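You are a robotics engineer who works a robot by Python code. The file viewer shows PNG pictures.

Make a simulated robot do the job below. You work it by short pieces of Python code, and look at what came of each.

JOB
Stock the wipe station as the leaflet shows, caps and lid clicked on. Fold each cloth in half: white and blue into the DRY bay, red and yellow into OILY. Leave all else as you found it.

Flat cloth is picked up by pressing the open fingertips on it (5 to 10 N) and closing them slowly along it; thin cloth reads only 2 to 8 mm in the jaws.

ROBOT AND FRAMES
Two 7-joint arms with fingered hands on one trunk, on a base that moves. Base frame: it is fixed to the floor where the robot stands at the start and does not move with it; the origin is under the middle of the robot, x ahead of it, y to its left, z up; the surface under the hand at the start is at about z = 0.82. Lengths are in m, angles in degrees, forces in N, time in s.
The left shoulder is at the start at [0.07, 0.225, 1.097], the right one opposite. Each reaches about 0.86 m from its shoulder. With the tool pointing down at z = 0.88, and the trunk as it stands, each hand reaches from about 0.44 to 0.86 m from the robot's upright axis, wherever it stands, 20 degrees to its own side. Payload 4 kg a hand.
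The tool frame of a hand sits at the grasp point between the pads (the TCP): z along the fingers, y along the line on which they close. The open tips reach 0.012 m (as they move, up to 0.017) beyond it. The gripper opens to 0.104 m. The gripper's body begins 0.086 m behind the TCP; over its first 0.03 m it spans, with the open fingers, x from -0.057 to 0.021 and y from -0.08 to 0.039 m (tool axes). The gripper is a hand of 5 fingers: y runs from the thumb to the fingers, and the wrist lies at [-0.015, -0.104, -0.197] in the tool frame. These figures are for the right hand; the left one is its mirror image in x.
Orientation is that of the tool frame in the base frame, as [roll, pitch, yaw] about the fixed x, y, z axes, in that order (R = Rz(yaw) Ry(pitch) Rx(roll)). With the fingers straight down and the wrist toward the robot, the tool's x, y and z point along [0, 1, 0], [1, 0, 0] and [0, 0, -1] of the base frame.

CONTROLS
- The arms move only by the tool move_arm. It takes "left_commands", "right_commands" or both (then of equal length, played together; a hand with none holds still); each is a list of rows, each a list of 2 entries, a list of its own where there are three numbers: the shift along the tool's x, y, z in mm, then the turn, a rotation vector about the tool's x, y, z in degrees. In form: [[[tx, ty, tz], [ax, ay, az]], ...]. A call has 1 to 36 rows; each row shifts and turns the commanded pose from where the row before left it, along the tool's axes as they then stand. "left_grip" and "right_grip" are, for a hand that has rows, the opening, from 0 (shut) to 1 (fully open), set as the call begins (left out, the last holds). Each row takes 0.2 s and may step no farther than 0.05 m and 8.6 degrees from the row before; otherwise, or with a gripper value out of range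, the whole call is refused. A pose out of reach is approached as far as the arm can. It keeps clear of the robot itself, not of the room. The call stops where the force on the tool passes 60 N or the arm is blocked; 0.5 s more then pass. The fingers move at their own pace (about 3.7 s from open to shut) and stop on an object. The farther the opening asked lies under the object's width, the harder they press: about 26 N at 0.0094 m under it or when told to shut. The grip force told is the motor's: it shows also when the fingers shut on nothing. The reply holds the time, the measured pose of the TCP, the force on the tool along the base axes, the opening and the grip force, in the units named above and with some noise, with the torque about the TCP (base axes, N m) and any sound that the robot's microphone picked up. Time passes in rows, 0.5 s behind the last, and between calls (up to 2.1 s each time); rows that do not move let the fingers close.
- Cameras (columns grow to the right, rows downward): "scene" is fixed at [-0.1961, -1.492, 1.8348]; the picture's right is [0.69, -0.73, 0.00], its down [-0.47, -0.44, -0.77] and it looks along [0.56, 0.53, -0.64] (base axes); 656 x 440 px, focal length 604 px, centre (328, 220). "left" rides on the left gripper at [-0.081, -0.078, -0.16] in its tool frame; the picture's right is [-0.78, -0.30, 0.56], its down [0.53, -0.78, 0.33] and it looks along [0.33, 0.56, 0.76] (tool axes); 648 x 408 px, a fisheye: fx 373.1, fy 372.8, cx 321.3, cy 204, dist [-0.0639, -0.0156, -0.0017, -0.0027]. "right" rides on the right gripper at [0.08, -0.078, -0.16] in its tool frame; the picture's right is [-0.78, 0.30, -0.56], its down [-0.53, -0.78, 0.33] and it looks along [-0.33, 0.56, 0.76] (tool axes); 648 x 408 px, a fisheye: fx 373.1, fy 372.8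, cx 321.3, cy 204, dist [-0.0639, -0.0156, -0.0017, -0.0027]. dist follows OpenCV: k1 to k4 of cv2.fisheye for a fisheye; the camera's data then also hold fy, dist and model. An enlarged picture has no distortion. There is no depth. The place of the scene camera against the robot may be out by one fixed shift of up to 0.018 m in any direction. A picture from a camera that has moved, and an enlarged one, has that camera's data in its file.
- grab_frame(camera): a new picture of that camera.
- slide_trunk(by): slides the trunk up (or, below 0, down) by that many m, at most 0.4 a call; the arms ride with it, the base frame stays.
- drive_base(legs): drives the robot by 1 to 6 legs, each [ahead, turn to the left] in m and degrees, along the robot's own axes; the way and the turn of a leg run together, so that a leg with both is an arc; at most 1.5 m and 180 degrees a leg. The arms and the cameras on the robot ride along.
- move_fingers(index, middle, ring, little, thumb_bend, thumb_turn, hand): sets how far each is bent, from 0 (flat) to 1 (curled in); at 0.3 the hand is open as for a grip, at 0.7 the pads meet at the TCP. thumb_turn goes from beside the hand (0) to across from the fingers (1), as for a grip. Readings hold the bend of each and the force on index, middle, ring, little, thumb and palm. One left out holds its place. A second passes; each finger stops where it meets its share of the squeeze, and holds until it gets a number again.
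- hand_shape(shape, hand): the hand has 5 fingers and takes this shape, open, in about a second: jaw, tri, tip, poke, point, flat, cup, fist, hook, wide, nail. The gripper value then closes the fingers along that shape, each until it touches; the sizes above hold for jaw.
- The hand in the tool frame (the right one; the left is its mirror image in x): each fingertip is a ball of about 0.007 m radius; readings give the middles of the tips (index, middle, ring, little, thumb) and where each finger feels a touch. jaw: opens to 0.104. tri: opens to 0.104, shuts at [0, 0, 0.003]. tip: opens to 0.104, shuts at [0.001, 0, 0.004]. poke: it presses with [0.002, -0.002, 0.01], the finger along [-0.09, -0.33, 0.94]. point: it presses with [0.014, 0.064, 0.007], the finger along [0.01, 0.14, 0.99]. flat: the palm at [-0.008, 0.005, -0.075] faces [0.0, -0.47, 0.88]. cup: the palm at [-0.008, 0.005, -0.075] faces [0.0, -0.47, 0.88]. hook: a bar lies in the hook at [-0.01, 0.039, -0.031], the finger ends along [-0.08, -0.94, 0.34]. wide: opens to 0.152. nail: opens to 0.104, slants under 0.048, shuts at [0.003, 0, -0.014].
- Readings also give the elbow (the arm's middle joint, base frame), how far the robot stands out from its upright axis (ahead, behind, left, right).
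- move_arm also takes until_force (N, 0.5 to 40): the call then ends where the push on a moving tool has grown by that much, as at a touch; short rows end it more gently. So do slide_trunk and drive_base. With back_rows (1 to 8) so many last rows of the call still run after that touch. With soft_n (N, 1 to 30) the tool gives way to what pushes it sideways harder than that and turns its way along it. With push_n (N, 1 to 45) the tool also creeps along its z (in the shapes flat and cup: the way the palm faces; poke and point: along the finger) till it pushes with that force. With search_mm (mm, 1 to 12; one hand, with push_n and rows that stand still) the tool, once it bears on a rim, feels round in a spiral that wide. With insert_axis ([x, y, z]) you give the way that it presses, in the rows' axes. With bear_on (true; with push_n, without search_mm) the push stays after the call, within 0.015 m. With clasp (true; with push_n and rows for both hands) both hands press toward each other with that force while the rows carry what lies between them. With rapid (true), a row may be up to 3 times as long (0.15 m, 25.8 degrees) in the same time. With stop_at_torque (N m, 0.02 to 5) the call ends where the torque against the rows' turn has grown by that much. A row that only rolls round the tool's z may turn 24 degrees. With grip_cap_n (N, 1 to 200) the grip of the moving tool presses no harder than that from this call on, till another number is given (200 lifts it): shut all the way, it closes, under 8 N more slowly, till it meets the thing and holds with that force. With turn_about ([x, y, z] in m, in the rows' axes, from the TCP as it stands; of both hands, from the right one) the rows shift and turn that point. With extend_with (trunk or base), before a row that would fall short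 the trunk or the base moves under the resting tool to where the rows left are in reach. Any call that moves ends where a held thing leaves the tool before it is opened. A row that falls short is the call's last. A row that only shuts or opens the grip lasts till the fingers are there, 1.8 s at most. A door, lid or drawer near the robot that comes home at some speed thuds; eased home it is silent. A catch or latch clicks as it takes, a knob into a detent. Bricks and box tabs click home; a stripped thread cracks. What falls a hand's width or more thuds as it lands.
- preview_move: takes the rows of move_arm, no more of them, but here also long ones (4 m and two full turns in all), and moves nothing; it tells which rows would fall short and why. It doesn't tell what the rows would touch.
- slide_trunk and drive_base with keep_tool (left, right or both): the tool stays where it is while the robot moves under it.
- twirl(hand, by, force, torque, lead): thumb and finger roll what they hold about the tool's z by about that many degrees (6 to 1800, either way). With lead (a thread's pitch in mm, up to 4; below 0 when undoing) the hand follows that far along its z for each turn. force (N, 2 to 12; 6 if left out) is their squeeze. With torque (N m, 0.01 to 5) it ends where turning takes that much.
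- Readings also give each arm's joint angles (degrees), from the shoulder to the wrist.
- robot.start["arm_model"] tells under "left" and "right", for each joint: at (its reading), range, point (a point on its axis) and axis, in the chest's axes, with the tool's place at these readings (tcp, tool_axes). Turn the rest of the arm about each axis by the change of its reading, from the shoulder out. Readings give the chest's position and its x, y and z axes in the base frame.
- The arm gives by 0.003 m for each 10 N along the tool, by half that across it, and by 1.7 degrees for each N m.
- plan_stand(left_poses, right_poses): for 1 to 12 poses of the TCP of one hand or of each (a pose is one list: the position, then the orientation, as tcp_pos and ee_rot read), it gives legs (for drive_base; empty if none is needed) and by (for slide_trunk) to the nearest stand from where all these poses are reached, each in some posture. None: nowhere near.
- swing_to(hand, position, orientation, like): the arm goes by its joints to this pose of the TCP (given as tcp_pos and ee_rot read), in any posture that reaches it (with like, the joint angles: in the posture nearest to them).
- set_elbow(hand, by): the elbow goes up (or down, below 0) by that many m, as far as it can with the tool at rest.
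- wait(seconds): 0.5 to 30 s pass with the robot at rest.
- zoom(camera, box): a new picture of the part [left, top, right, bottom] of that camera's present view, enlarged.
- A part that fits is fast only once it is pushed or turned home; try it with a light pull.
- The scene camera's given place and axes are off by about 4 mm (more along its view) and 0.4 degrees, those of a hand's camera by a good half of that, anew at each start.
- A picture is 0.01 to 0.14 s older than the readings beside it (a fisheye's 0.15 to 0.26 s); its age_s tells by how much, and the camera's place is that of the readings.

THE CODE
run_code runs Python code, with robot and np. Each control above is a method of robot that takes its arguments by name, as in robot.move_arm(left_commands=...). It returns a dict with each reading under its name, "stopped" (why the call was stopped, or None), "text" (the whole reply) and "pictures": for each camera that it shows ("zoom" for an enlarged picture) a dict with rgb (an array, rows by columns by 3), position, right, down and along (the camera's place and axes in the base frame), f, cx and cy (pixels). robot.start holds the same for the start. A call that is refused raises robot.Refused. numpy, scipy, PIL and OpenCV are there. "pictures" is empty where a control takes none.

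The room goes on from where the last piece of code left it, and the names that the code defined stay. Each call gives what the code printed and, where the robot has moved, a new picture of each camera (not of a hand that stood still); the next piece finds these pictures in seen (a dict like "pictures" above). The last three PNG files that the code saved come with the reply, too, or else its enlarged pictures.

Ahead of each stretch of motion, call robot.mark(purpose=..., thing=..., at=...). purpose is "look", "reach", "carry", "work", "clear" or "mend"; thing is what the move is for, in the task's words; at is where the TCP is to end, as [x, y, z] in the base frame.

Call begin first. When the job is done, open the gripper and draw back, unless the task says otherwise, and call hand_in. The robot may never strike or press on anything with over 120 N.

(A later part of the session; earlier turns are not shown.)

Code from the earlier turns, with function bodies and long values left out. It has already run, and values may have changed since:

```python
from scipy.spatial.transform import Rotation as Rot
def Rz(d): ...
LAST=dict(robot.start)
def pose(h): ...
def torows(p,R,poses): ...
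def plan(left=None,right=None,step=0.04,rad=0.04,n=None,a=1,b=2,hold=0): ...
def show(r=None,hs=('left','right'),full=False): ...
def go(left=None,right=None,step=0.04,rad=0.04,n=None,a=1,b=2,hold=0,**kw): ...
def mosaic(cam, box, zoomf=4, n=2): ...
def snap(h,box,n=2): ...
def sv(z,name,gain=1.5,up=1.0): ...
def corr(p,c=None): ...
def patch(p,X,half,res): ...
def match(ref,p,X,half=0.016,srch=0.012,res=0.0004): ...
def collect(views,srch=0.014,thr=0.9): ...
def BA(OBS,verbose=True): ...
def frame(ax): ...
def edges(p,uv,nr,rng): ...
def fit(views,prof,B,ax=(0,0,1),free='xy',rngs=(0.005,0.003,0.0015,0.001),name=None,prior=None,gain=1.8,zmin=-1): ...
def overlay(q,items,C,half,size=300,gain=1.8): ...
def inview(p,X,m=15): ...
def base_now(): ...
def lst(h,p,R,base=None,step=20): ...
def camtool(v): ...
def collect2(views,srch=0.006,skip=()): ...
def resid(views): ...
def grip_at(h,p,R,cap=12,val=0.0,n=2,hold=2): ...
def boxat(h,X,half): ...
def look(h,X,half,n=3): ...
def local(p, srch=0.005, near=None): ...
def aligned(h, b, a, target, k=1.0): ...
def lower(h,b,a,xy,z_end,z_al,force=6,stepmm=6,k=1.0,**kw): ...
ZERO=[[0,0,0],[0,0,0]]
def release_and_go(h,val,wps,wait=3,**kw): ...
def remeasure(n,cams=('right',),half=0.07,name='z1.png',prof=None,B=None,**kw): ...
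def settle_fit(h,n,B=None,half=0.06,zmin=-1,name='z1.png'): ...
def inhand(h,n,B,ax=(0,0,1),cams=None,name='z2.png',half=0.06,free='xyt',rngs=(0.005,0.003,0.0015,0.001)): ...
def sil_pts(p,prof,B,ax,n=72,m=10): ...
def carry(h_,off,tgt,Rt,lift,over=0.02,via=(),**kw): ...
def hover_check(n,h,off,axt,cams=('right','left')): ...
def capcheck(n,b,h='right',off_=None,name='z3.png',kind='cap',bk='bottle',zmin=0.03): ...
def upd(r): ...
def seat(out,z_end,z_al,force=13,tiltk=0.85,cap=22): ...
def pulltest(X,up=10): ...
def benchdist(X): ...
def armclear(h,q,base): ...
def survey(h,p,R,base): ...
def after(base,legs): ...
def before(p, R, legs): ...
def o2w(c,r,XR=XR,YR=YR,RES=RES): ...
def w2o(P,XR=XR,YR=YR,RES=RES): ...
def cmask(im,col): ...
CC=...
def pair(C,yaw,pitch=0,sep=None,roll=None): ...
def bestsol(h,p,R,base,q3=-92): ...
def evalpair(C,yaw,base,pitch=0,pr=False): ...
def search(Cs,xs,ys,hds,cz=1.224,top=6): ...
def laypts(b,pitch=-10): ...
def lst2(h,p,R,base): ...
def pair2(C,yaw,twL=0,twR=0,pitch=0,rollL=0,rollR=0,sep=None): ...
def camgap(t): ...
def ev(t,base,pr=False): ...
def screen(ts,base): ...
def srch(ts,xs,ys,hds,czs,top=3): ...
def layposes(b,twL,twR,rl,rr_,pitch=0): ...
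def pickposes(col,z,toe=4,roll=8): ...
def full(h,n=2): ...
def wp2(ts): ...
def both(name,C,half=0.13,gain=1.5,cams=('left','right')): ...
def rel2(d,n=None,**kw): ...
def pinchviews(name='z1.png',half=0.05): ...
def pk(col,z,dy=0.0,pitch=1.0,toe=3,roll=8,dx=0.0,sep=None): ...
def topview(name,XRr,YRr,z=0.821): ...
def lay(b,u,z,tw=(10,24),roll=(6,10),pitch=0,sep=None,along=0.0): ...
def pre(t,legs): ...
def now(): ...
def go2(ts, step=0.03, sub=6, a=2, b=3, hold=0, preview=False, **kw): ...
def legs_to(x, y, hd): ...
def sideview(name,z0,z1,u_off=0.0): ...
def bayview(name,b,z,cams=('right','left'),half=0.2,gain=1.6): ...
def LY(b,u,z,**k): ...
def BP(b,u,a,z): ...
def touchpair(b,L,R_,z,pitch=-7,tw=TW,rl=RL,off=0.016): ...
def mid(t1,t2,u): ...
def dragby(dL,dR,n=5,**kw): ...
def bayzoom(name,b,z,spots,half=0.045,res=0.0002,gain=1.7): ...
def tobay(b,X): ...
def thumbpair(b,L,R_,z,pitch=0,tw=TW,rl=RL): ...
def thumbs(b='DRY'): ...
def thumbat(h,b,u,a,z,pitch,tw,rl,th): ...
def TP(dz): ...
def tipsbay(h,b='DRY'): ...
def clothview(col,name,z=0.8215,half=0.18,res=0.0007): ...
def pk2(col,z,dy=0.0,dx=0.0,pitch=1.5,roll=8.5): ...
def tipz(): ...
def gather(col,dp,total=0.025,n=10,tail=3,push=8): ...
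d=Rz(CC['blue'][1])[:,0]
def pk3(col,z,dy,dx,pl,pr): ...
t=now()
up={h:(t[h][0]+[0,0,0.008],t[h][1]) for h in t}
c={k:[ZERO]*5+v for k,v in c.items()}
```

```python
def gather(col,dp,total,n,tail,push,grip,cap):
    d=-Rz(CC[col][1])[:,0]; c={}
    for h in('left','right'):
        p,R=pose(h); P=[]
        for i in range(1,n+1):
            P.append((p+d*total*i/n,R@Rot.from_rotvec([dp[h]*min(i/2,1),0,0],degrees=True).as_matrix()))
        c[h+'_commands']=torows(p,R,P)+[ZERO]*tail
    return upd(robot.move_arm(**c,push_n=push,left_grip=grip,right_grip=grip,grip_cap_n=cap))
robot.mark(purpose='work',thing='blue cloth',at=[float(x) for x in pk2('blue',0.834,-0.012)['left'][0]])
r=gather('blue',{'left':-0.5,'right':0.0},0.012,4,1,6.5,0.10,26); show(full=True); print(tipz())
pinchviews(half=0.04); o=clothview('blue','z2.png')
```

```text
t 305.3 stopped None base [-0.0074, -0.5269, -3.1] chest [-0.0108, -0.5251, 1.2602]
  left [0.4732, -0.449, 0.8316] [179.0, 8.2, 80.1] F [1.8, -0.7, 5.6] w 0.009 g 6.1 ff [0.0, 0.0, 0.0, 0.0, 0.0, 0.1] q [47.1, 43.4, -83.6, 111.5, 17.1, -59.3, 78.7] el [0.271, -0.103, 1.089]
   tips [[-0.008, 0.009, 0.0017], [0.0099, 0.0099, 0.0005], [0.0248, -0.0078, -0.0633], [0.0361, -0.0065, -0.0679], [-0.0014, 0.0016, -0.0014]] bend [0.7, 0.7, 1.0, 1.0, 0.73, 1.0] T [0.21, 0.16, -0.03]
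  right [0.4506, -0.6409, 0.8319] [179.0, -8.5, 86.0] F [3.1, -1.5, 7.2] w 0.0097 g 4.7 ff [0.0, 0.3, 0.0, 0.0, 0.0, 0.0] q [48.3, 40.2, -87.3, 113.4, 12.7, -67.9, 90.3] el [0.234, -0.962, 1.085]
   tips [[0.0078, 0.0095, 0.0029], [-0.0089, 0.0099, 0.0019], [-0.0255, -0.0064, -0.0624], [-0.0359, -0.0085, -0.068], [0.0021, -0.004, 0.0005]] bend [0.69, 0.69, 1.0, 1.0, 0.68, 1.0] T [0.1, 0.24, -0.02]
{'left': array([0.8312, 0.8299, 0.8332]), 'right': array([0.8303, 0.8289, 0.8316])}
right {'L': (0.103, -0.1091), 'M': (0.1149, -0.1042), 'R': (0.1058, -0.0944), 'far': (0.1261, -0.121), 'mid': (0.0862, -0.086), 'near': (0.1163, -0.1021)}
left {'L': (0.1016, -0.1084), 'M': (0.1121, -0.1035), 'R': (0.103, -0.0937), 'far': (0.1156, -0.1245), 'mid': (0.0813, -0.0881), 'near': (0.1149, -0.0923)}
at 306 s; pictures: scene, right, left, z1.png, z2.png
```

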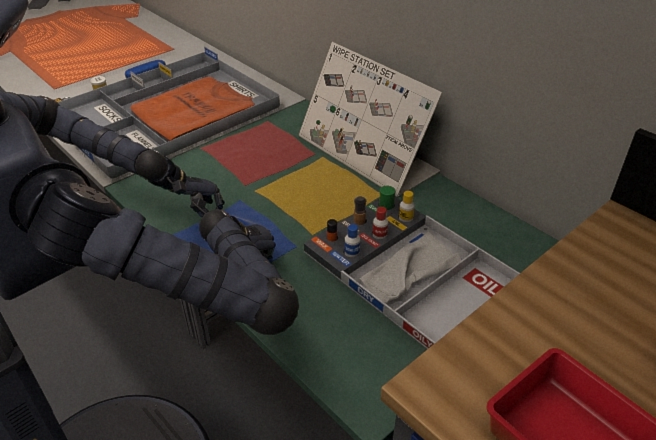

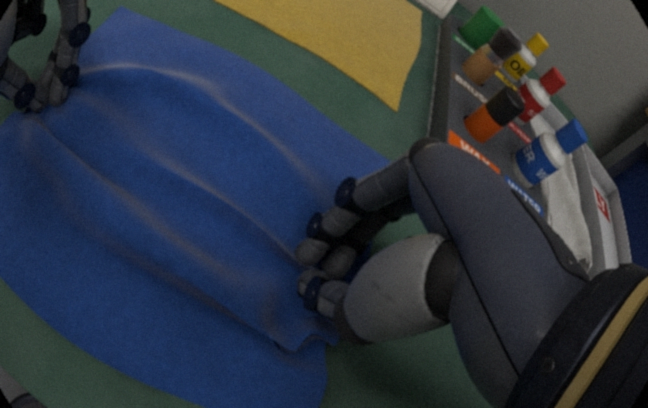

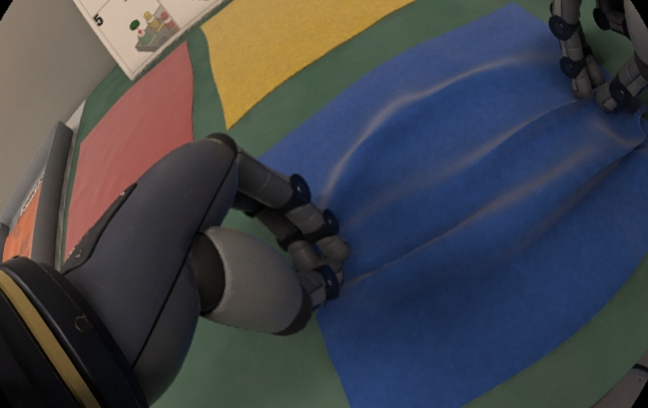

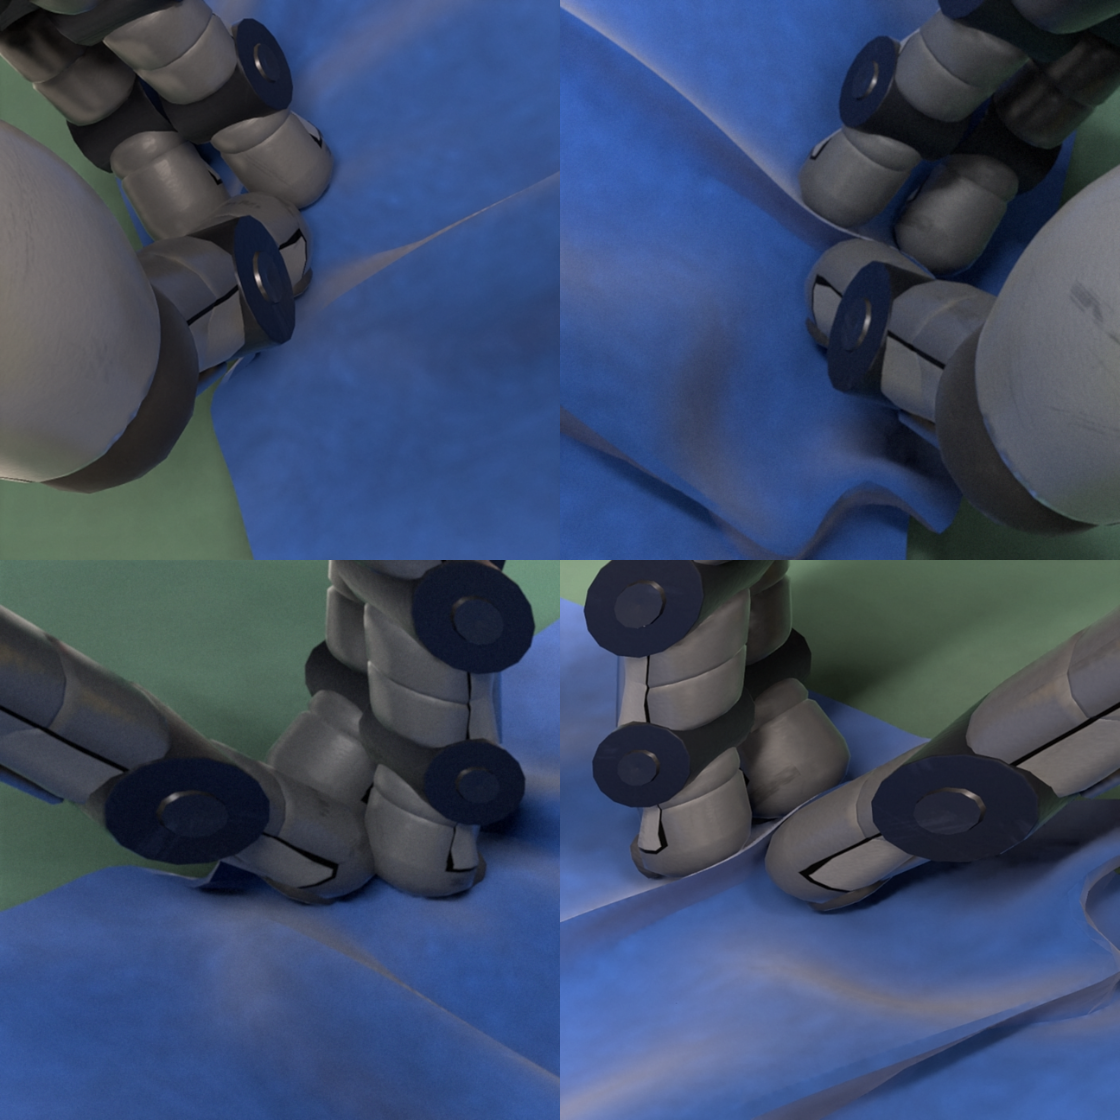

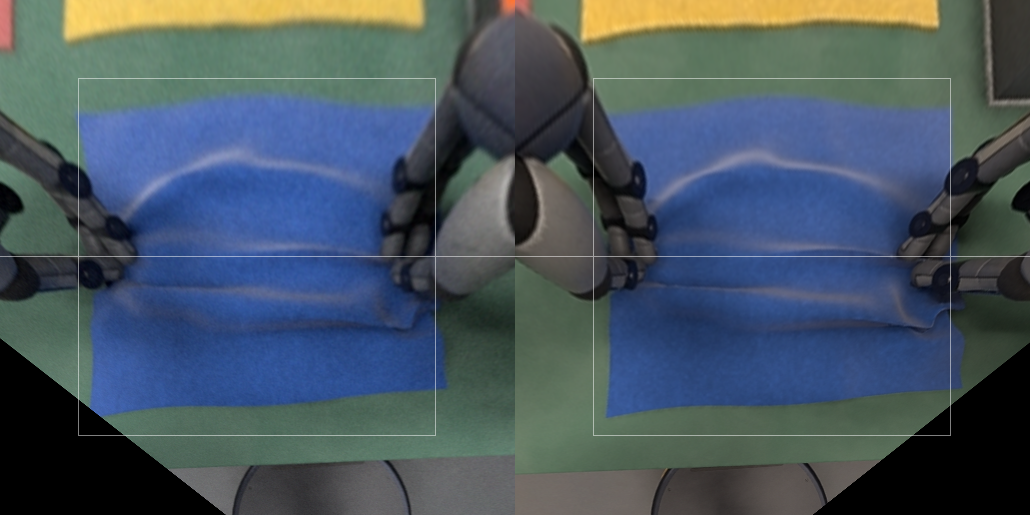

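```python
def clothpt(col,f,l,z):
    c,yaw=CC[col]; return np.r_[c,z]+Rz(yaw)@[f,l,0]
def thumbon(col,L,R_,z,pitch=9,th=(0,-0.030,0.003)):
    t=pk2(col,0.9,pitch=pitch); return {h:(clothpt(col,f,l,z+0.007)-t[h][1]@np.array(th),t[h][1]) for h,(f,l) in(('left',L),('right',R_))}
robot.mark(purpose='mend',thing='blue cloth',at=[float(x) for x in clothpt('blue',-0.095,0.097,0.838)])
t=now(); up={h:(t[h][0]+[0,0,0.016],t[h][1]) for h in t}
L0,R0=(-0.092,0.096),(-0.078,-0.102)
ts=[thumbon('blue',L0,R0,0.838),thumbon('blue',L0,R0,0.824)]
print(camgap(ts[1])); assert go2([up]+ts+[thumbon('blue',(-0.127,0.098),(-0.13,-0.102),0.822)],preview=True)
r=go(**wp2([up]+ts),step=0.016,rad=0.012,left_grip=0.44,right_grip=0.44); show()
r=upd(robot.move_arm(left_commands=[ZERO]*5,right_commands=[ZERO]*5,push_n=6)); show(full=True); print(tipz())
o=clothview('blue','z2.png')
```

```text
0.08688642335110515
8 rows every row is in reach
t 307.7 stopped None base [-0.0074, -0.5269, -3.1] chest [-0.0111, -0.5251, 1.2608]
  left [0.4192, -0.4433, 0.8379] [171.1, 8.1, 78.5] F [-0.3, 0.4, 3.9] w 0.0441 g 0.1 ff [0.0, 0.1, 0.0, 0.0, 0.0, 0.0] q [38.3, 48.1, -85.0, 122.6, -2.8, -62.8, 87.4] el [0.232, -0.081, 1.077]
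  right [0.4076, -0.639, 0.837] [171.4, -7.6, 86.9] F [-0.6, -0.4, 3.4] w 0.0456 g 0.1 ff [0.1, 0.0, 0.0, 0.1, 0.1, 0.0] q [42.4, 42.1, -90.7, 121.9, -4.0, -74.4, 96.6] el [0.209, -0.969, 1.07]
t 309.2 stopped None base [-0.0074, -0.5269, -3.1] chest [-0.011, -0.5249, 1.2607]
  left [0.42, -0.4432, 0.8371] [171.2, 8.0, 78.5] F [-0.2, 1.3, 5.3] w 0.046 g 0.1 ff [0.0, 0.1, 0.1, 0.0, 0.0, 0.0] q [38.4, 48.0, -85.0, 122.5, -2.7, -62.7, 87.2] el [0.232, -0.081, 1.077]
   tips [[-0.0089, 0.0296, 0.0038], [0.0092, 0.0292, 0.0034], [0.0252, -0.0064, -0.0554], [0.0357, -0.0072, -0.0622], [0.0002, -0.0314, 0.0013]] bend [0.52, 0.52, 0.95, 0.96, 0.5, 1.0] T [0.14, 0.15, -0.06]
  right [0.4079, -0.6387, 0.8371] [171.5, -7.6, 86.9] F [0.1, -0.4, 4.8] w 0.0452 g 0.0 ff [0.0, 0.0, 0.0, 0.1, 0.1, 0.1] q [42.4, 42.0, -90.6, 121.9, -3.9, -74.5, 96.5] el [0.209, -0.969, 1.07]
   tips [[0.0083, 0.0294, 0.0035], [-0.0074, 0.0307, 0.0043], [-0.0254, -0.0064, -0.0564], [-0.0359, -0.0082, -0.0618], [0.0005, -0.03, 0.0029]] bend [0.52, 0.52, 0.95, 0.96, 0.52, 1.0] T [-0.11, 0.13, -0.1]
{'left': array([0.8391, 0.8369, 0.831 ]), 'right': array([0.8391, 0.8364, 0.8299])}
right {'L': (0.1037, -0.1098), 'M': (0.1149, -0.1042), 'R': (0.1065, -0.0965), 'far': (0.1261, -0.1252), 'mid': (0.1156, -0.1301), 'near': (0.1107, -0.1301)}
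left {'L': (0.0988, -0.1098), 'M': (0.1086, -0.1042), 'R': (0.0995, -0.0958), 'far': (0.1226, -0.1224), 'mid': (0.089, -0.1), 'near': (0.0988, -0.1308)}
at 309 s; pictures: scene, right, left, z2.png
```

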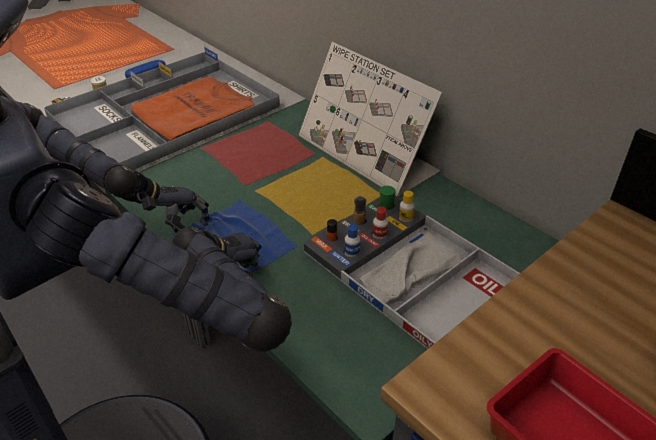

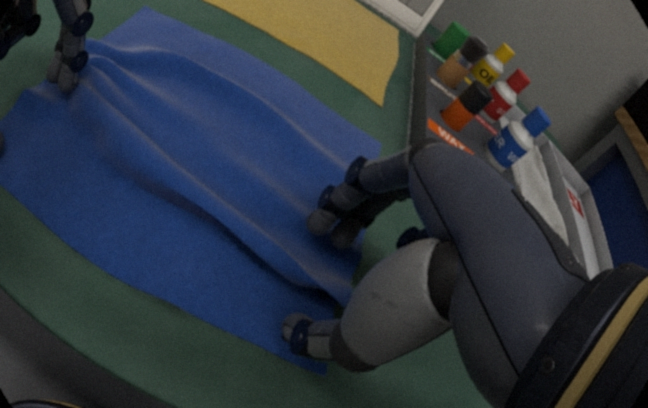

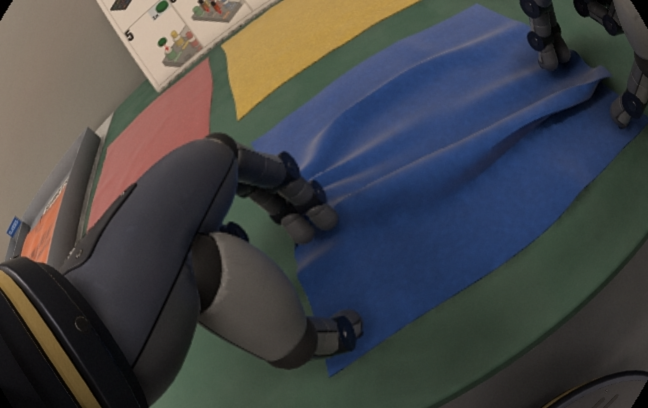

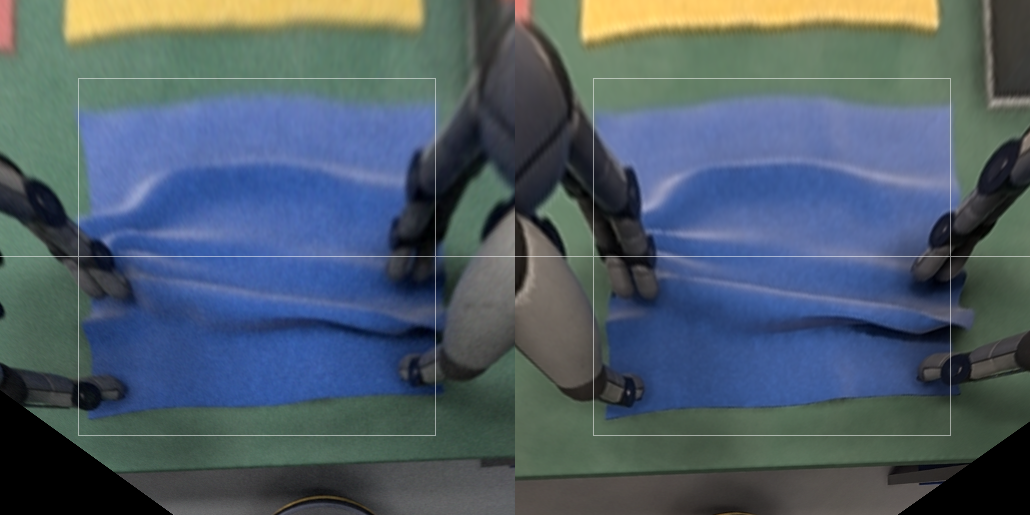

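```python
Q=Rz(CC['blue'][1]); t=now()
w={'left':[(t['left'][0]+Q@[-0.040,0.003,0],t['left'][1])],'right':[(t['right'][0]+Q@[-0.052,0.001,0],t['right'][1])]}
r=go(**w,n=9,push_n=6.5); show(); print(tipz())
o=clothview('blue','z2.png')
```

```text
t 311.5 stopped None base [-0.0074, -0.5269, -3.1] chest [-0.01, -0.5255, 1.2607]
  left [0.3837, -0.4374, 0.8375] [170.9, 8.2, 78.5] F [5.8, -1.9, 10.3] w 0.0452 g 0.0 ff [0.0, 0.0, 0.0, 0.1, 0.0, 0.0] q [33.6, 50.4, -85.6, 127.6, -8.5, -65.2, 89.2] el [0.211, -0.07, 1.074]
  right [0.3614, -0.6317, 0.837] [171.2, -7.9, 86.9] F [7.4, 0.2, 11.3] w 0.0464 g 0.1 ff [0.0, 0.0, 0.1, 0.1, 0.0, 0.0] q [37.0, 42.2, -92.3, 127.6, -10.8, -80.2, 98.1] el [0.19, -0.969, 1.055]
{'left': array([0.8397, 0.8374, 0.8304]), 'right': array([0.8392, 0.8364, 0.8297])}
right {'L': (0.1044, -0.1476), 'M': (0.1135, -0.1371), 'R': (0.1051, -0.1427), 'far': (0.1261, -0.1245), 'mid': (0.1191, -0.1287), 'near': (0.1177, -0.1238)}
left {'L': (0.096, -0.1476), 'M': (0.1044, -0.1364), 'R': (0.0946, -0.142), 'far': (0.1212, -0.1189), 'mid': (0.1163, -0.1294), 'near': (0.1163, -0.1231)}
at 312 s; pictures: scene, right, left, z2.png
```

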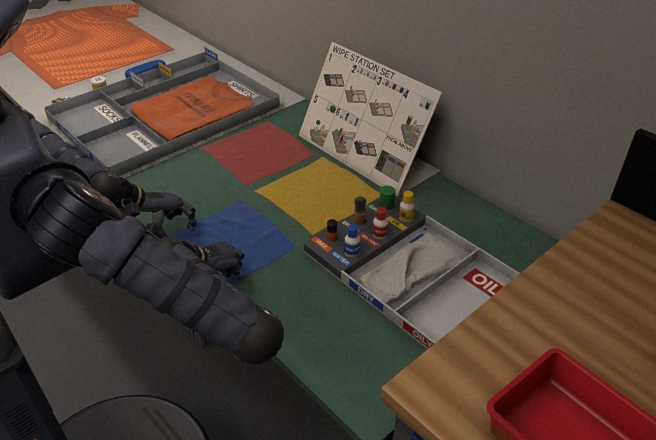

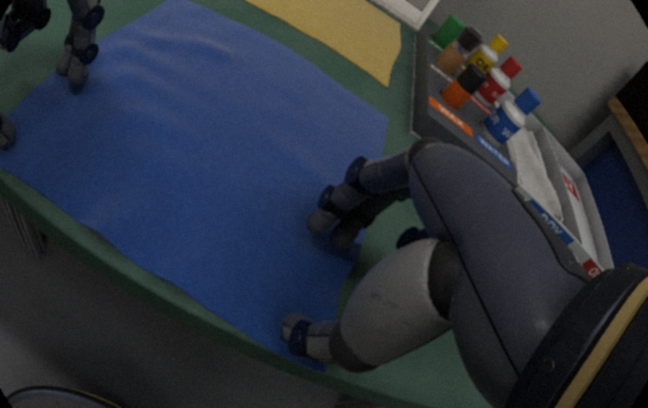

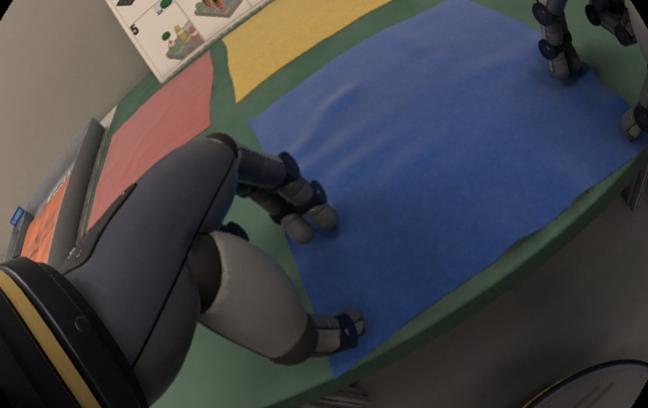

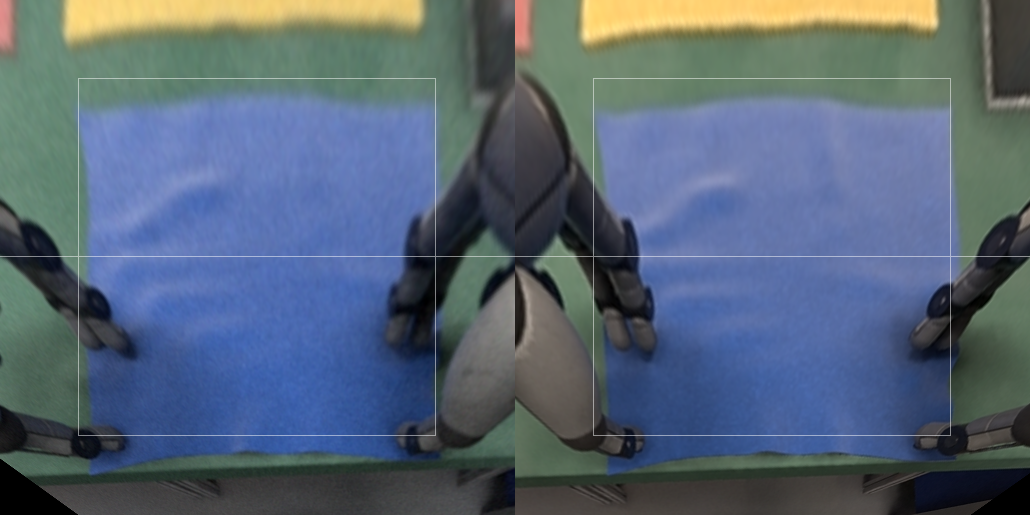

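```python
def at2(col,L,R_,z,pitch):
    t=pk2(col,0.9,pitch=pitch); return {h:(clothpt(col,f,l,z),t[h][1]) for h,(f,l) in(('left',L),('right',R_))}
L0,R0=(-0.0315,0.0920),(-0.0285,-0.1030)
robot.mark(purpose='reach',thing='blue cloth',at=[float(x) for x in clothpt('blue',*L0,0.834)])
t=now(); up={h:(t[h][0]+[0,0,0.012],t[h][1]) for h in t}
ts=[at2('blue',L0,R0,0.848,0),at2('blue',L0,R0,0.836,0)]
r=go(**wp2([up]+ts),step=0.018,rad=0.012)
r=upd(robot.move_arm(left_commands=[ZERO]*5,right_commands=[ZERO]*5,push_n=6)); show(); print(tipz())
robot.mark(purpose='work',thing='blue cloth',at=[float(x) for x in clothpt('blue',-0.06,L0[1],0.834)])
r=rel2(Rz(CC['blue'][1])@[-0.031,0,0],n=7,push_n=5); show(full=True); print(tipz())
pinchviews(half=0.05); o=clothview('blue','z2.png')
```

```text
t 315.0 stopped None base [-0.0074, -0.5269, -3.1] chest [-0.0116, -0.5253, 1.2608]
  left [0.4486, -0.4493, 0.8334] [179.8, 8.4, 79.8] F [-0.6, -0.2, 6.0] w 0.0452 g 0.1 ff [0.0, 3.3, 0.0, 0.0, 0.0, 0.0] q [44.5, 44.6, -82.7, 115.4, 15.7, -61.5, 79.0] el [0.26, -0.097, 1.085]
  right [0.4263, -0.6431, 0.8337] [179.8, -8.3, 86.1] F [0.9, 0.7, 6.6] w 0.0452 g 0.1 ff [0.0, 0.1, 0.0, 0.0, 0.1, 0.1] q [45.5, 41.8, -86.2, 117.3, 11.4, -70.1, 90.0] el [0.221, -0.969, 1.08]
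{'left': array([0.831, 0.828, 0.83 ]), 'right': array([0.8315, 0.8285, 0.8307])}
t 316.9 stopped None base [-0.0074, -0.5269, -3.1] chest [-0.0105, -0.5254, 1.2608]
  left [0.4176, -0.4453, 0.8337] [-180.0, 8.4, 79.8] F [1.4, -1.4, 5.0] w 0.0449 g 0.0 ff [0.0, 1.5, 0.1, 0.0, 0.1, 0.0] q [41.4, 46.6, -83.0, 120.6, 12.0, -64.1, 81.2] el [0.246, -0.088, 1.082]
   tips [[-0.0089, 0.0296, 0.0038], [0.009, 0.0288, 0.0035], [0.0252, -0.0064, -0.0554], [0.0357, -0.0072, -0.0622], [0.0008, -0.0303, 0.0026]] bend [0.52, 0.54, 0.95, 0.96, 0.51, 1.0] T [0.3, 0.2, -0.12]
  right [0.3965, -0.6395, 0.8334] [179.9, -8.4, 86.1] F [3.1, -0.5, 4.1] w 0.0445 g 0.0 ff [0.0, 0.0, 0.0, 0.1, 0.0, 0.0] q [42.6, 42.7, -86.9, 121.9, 7.8, -73.4, 91.9] el [0.209, -0.972, 1.073]
   tips [[0.0083, 0.0294, 0.0035], [-0.0094, 0.0286, 0.0032], [-0.0254, -0.0064, -0.0564], [-0.0359, -0.0082, -0.0618], [0.0, -0.0308, 0.0029]] bend [0.52, 0.54, 0.95, 0.96, 0.53, 1.0] T [0.22, 0.01, 0.03]
{'left': array([0.8312, 0.8289, 0.831 ]), 'right': array([0.8312, 0.8289, 0.8305])}
right {'L': (0.0624, -0.1567), 'M': (0.0736, -0.1525), 'R': (0.0673, -0.1581), 'mid': (0.1044, -0.0979), 'near': (0.1289, -0.1154)}
left {'L': (0.0603, -0.1567), 'M': (0.0708, -0.1525), 'R': (0.0638, -0.1567), 'mid': (0.0841, -0.1147), 'near': (0.1009, -0.1392)}
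at 317 s; pictures: scene, right, left, z1.png, z2.png
```

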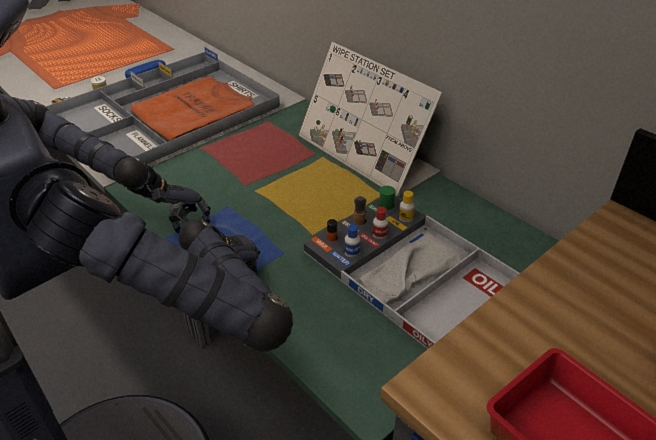

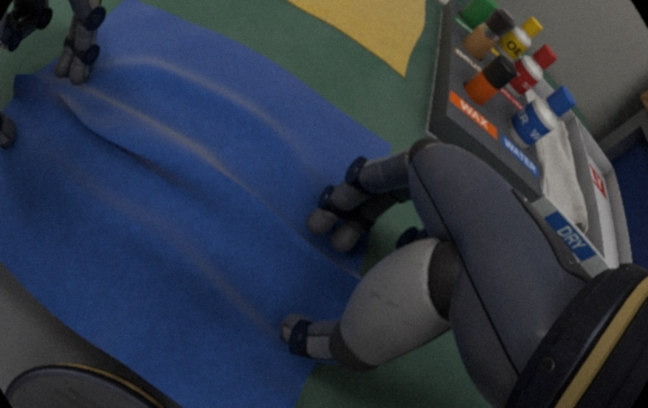

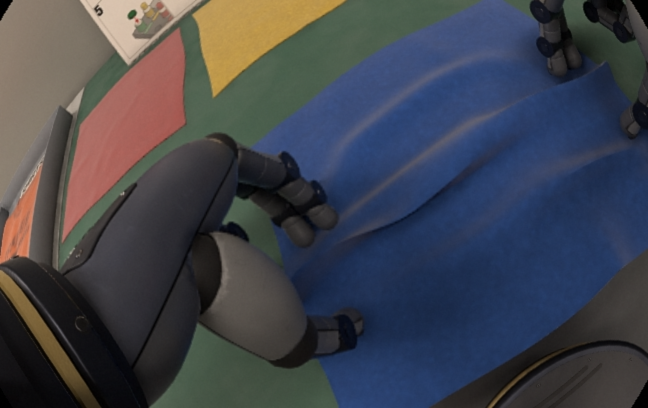

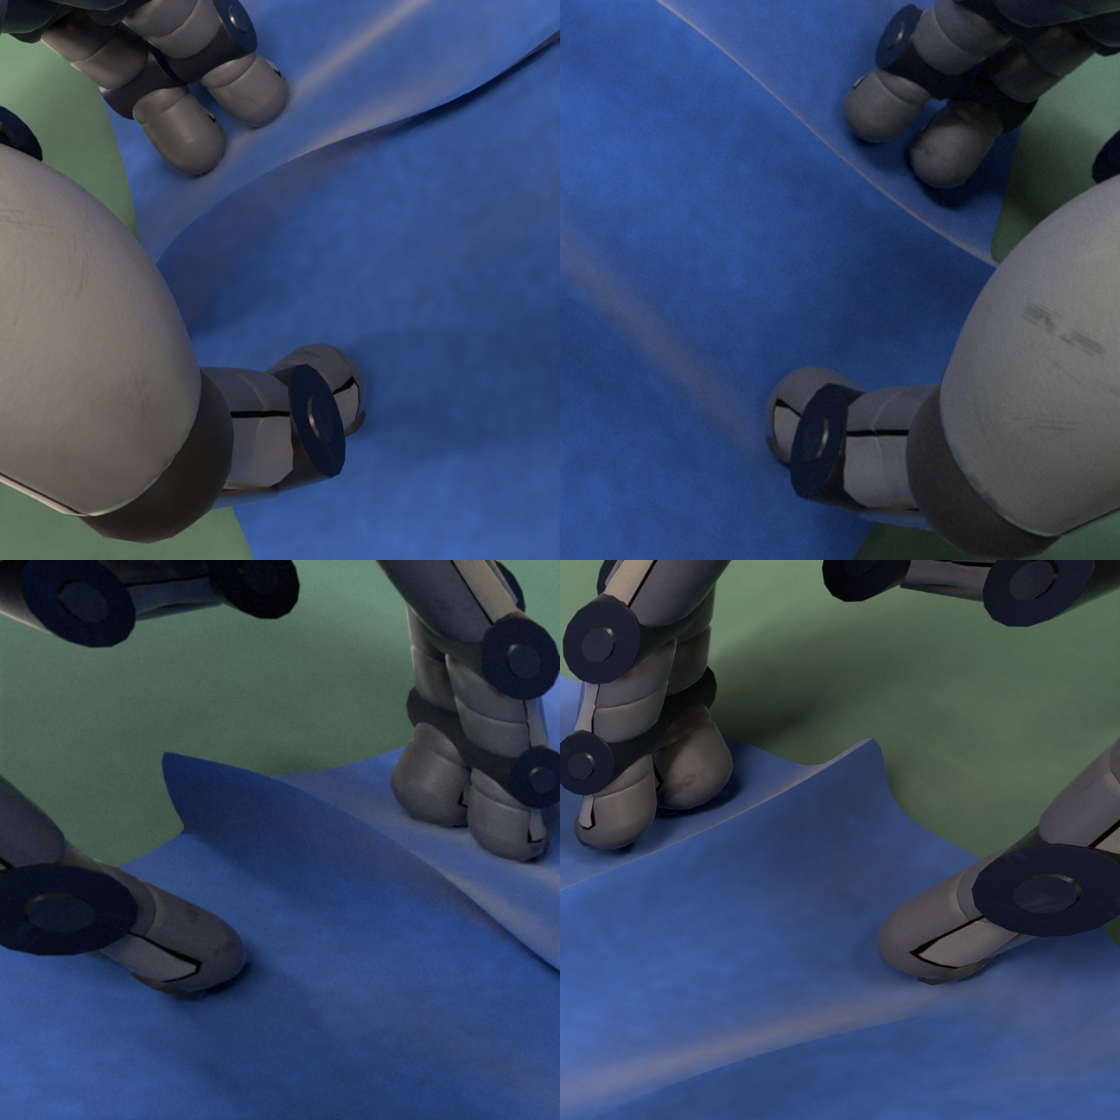

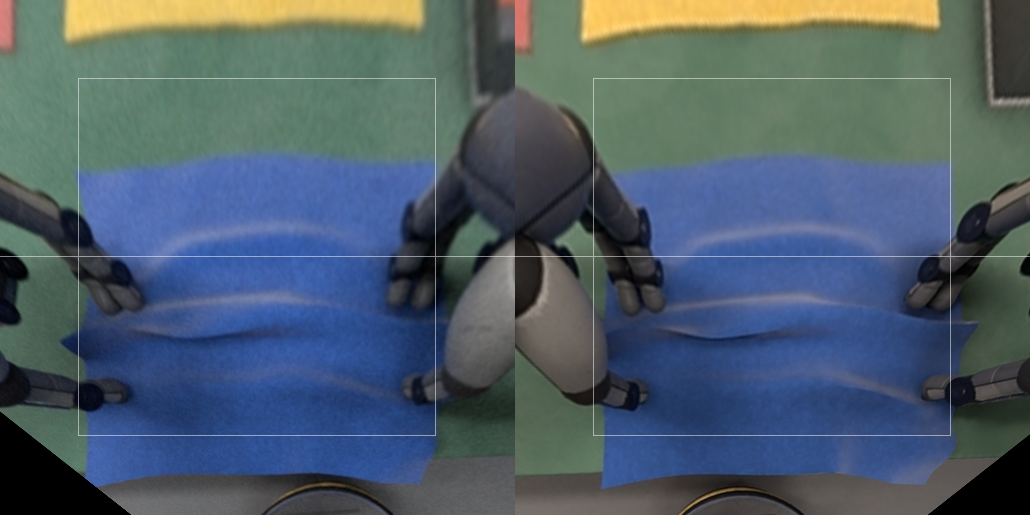

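```python
def cl(col,X):
    c,yaw=CC[col]; d=Rz(-yaw)@(np.array(X)-np.r_[c,0]); return d.round(4)
def tipscl(col): return {h:[cl(col,pose(h)[0]+pose(h)[1]@np.array(LAST[h+'_fingertips'][i])) for i in(1,4)] for h in('left','right')}
print(tipscl('blue'))
t=now(); fl={h:cl('blue',t[h][0]) for h in t}
L1=(fl['left'][0]+0.008,fl['left'][1]); R1=(fl['right'][0]+0.009,fl['right'][1])
up={h:(t[h][0]+[0,0,0.003],t[h][1]) for h in t}
r=go(**wp2([up]),n=1,a=0,b=0)
r=go(**wp2([at2('blue',L1,R1,0.8355,4.5)]),n=4,a=0,b=0,left_grip=0.28,right_grip=0.28,grip_cap_n=13)
r=upd(robot.move_arm(left_commands=[ZERO]*5,right_commands=[ZERO]*5,push_n=6)); show(full=True); print(tipz()); print(tipscl('blue'))
pinchviews(half=0.045); o=clothview('blue','z2.png')
```

```text
{'left': [array([-0.0359,  0.0992,  0.8289]), array([-0.0953,  0.0944,  0.831 ])], 'right': [array([-0.033 , -0.1102,  0.8289]), array([-0.0928, -0.1042,  0.8305])]}
t 320.4 stopped None base [-0.0074, -0.5269, -3.1] chest [-0.0115, -0.5251, 1.2609]
  left [0.4259, -0.4467, 0.8343] [175.7, 8.1, 79.3] F [-0.7, 0.0, 5.5] w 0.0293 g 0.0 ff [0.1, 0.0, 0.0, 0.0, 0.1, 0.0] q [39.6, 46.4, -82.6, 120.3, 5.7, -63.1, 82.9] el [0.24, -0.088, 1.076]
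   tips [[-0.0078, 0.0207, 0.0046], [0.0076, 0.022, 0.0036], [0.0245, -0.0066, -0.0553], [0.037, -0.008, -0.0626], [-0.0009, -0.0221, 0.0029]] bend [0.59, 0.59, 0.95, 0.96, 0.58, 1.0] T [0.26, 0.11, -0.07]
  right [0.4052, -0.6396, 0.8343] [175.6, -8.5, 86.9] F [-1.1, -0.9, 6.8] w 0.0285 g 0.1 ff [0.0, 0.0, 0.0, 0.0, 0.0, 0.0] q [41.3, 42.6, -87.1, 121.4, 1.8, -72.5, 93.1] el [0.205, -0.972, 1.069]
   tips [[0.0085, 0.0216, 0.004], [-0.0081, 0.0223, 0.0042], [-0.0244, -0.0071, -0.055], [-0.0371, -0.0076, -0.0609], [-0.0002, -0.0228, 0.0032]] bend [0.59, 0.59, 0.95, 0.96, 0.6, 1.0] T [-0.02, 0.38, -0.19]
{'left': array([0.8324, 0.8313, 0.8299]), 'right': array([0.8333, 0.8307, 0.8294])}
{'left': [array([-0.0341,  0.0978,  0.8313]), array([-0.0786,  0.0918,  0.8299])], 'right': [array([-0.0304, -0.108 ,  0.8307]), array([-0.0759, -0.103 ,  0.8294])]}
right {'L': (0.0617, -0.1574), 'M': (0.0722, -0.1532), 'R': (0.0659, -0.1588), 'mid': (0.1072, -0.0979), 'near': (0.124, -0.1308)}
left {'L': (0.0596, -0.1567), 'M': (0.0694, -0.1518), 'R': (0.0617, -0.1567), 'mid': (0.0834, -0.1182), 'near': (0.1198, -0.1343)}
at 320 s; pictures: scene, right, left, z1.png, z2.png
```

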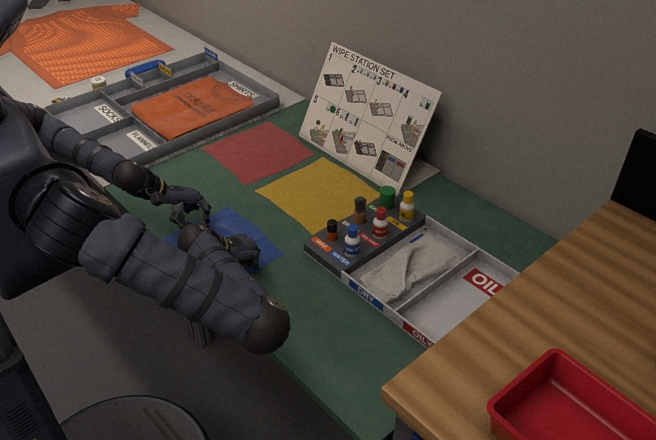

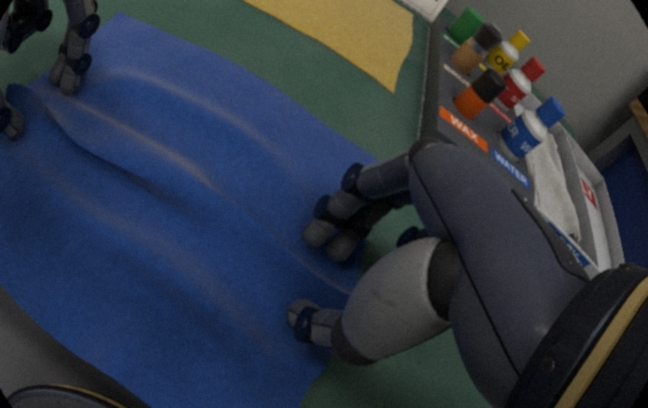

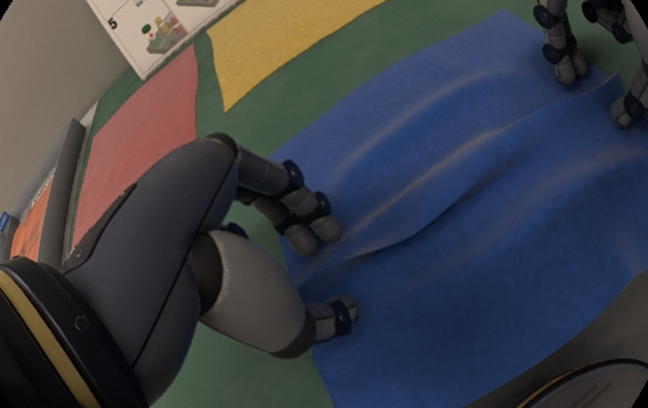

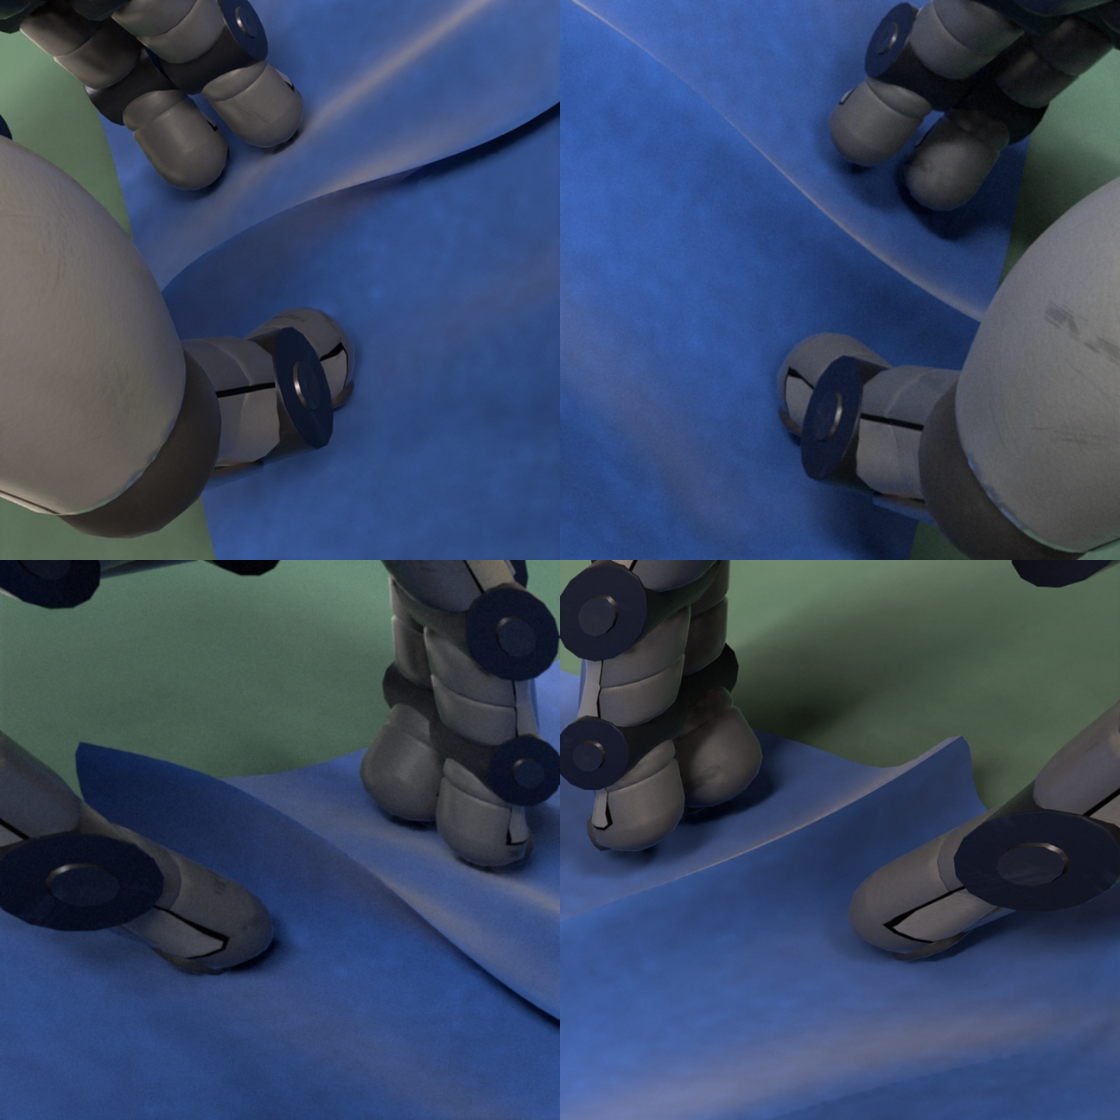

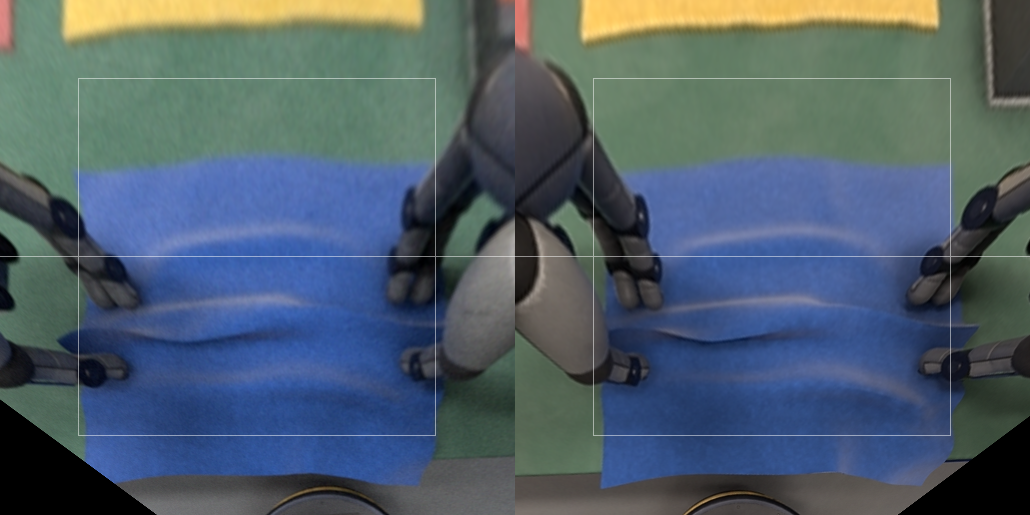

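```python
r=gather('blue',{'left':0.0,'right':0.0},-0.007,5,3,6.5,0.0,13); show(full=True); print(tipz()); print(tipscl('blue'))
pinchviews(half=0.04); o=clothview('blue','z2.png')
```

```text
t 322.5 stopped None base [-0.0074, -0.5269, -3.1] chest [-0.0112, -0.5252, 1.2608]
  left [0.4329, -0.4481, 0.834] [175.6, 8.1, 79.3] F [0.3, -1.3, 2.8] w 0.0008 g 12.9 ff [0.0, 0.0, 0.0, 0.0, 0.1, 0.0] q [40.0, 45.9, -82.3, 119.2, 6.4, -62.6, 82.4] el [0.243, -0.091, 1.076]
   tips [[-0.0092, 0.0003, 0.003], [0.0101, -0.0019, 0.0028], [0.0252, -0.0077, -0.0598], [0.0356, -0.0082, -0.0655], [-0.0002, -0.0126, 0.0021]] bend [0.71, 0.72, 0.98, 0.99, 0.65, 1.0] T [0.15, 0.1, -0.09]
  right [0.4117, -0.6405, 0.8328] [175.5, -8.6, 86.8] F [-3.0, -0.6, 4.9] w 0.0 g 12.8 ff [0.1, 0.0, 0.0, 0.1, 0.0, 0.0] q [41.6, 42.4, -86.7, 120.3, 2.5, -71.6, 92.6] el [0.206, -0.971, 1.069]
   tips [[0.0076, -0.0018, 0.0028], [-0.0098, -0.0022, 0.0018], [-0.0254, -0.007, -0.0601], [-0.0356, -0.008, -0.0661], [0.0015, -0.0136, 0.0027]] bend [0.71, 0.73, 0.98, 0.99, 0.65, 1.0] T [-0.03, 0.17, 0.01]
{'left': array([0.8324, 0.8297, 0.831 ]), 'right': array([0.831 , 0.8294, 0.8293])}
{'left': [array([-0.0507,  0.1011,  0.8297]), array([-0.062 ,  0.0916,  0.831 ])], 'right': [array([-0.0483, -0.1116,  0.8294]), array([-0.0603, -0.1009,  0.8293])]}
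right {'L': (0.0582, -0.1434), 'M': (0.068, -0.1504), 'R': (0.0582, -0.1574), 'mid': (0.1492, -0.1147), 'near': (0.1282, -0.1245)}
left {'L': (0.0561, -0.1427), 'M': (0.0659, -0.1497), 'R': (0.0561, -0.156), 'mid': (0.1002, -0.128), 'near': (0.1219, -0.1266)}
at 323 s; pictures: scene, right, left, z1.png, z2.png
```

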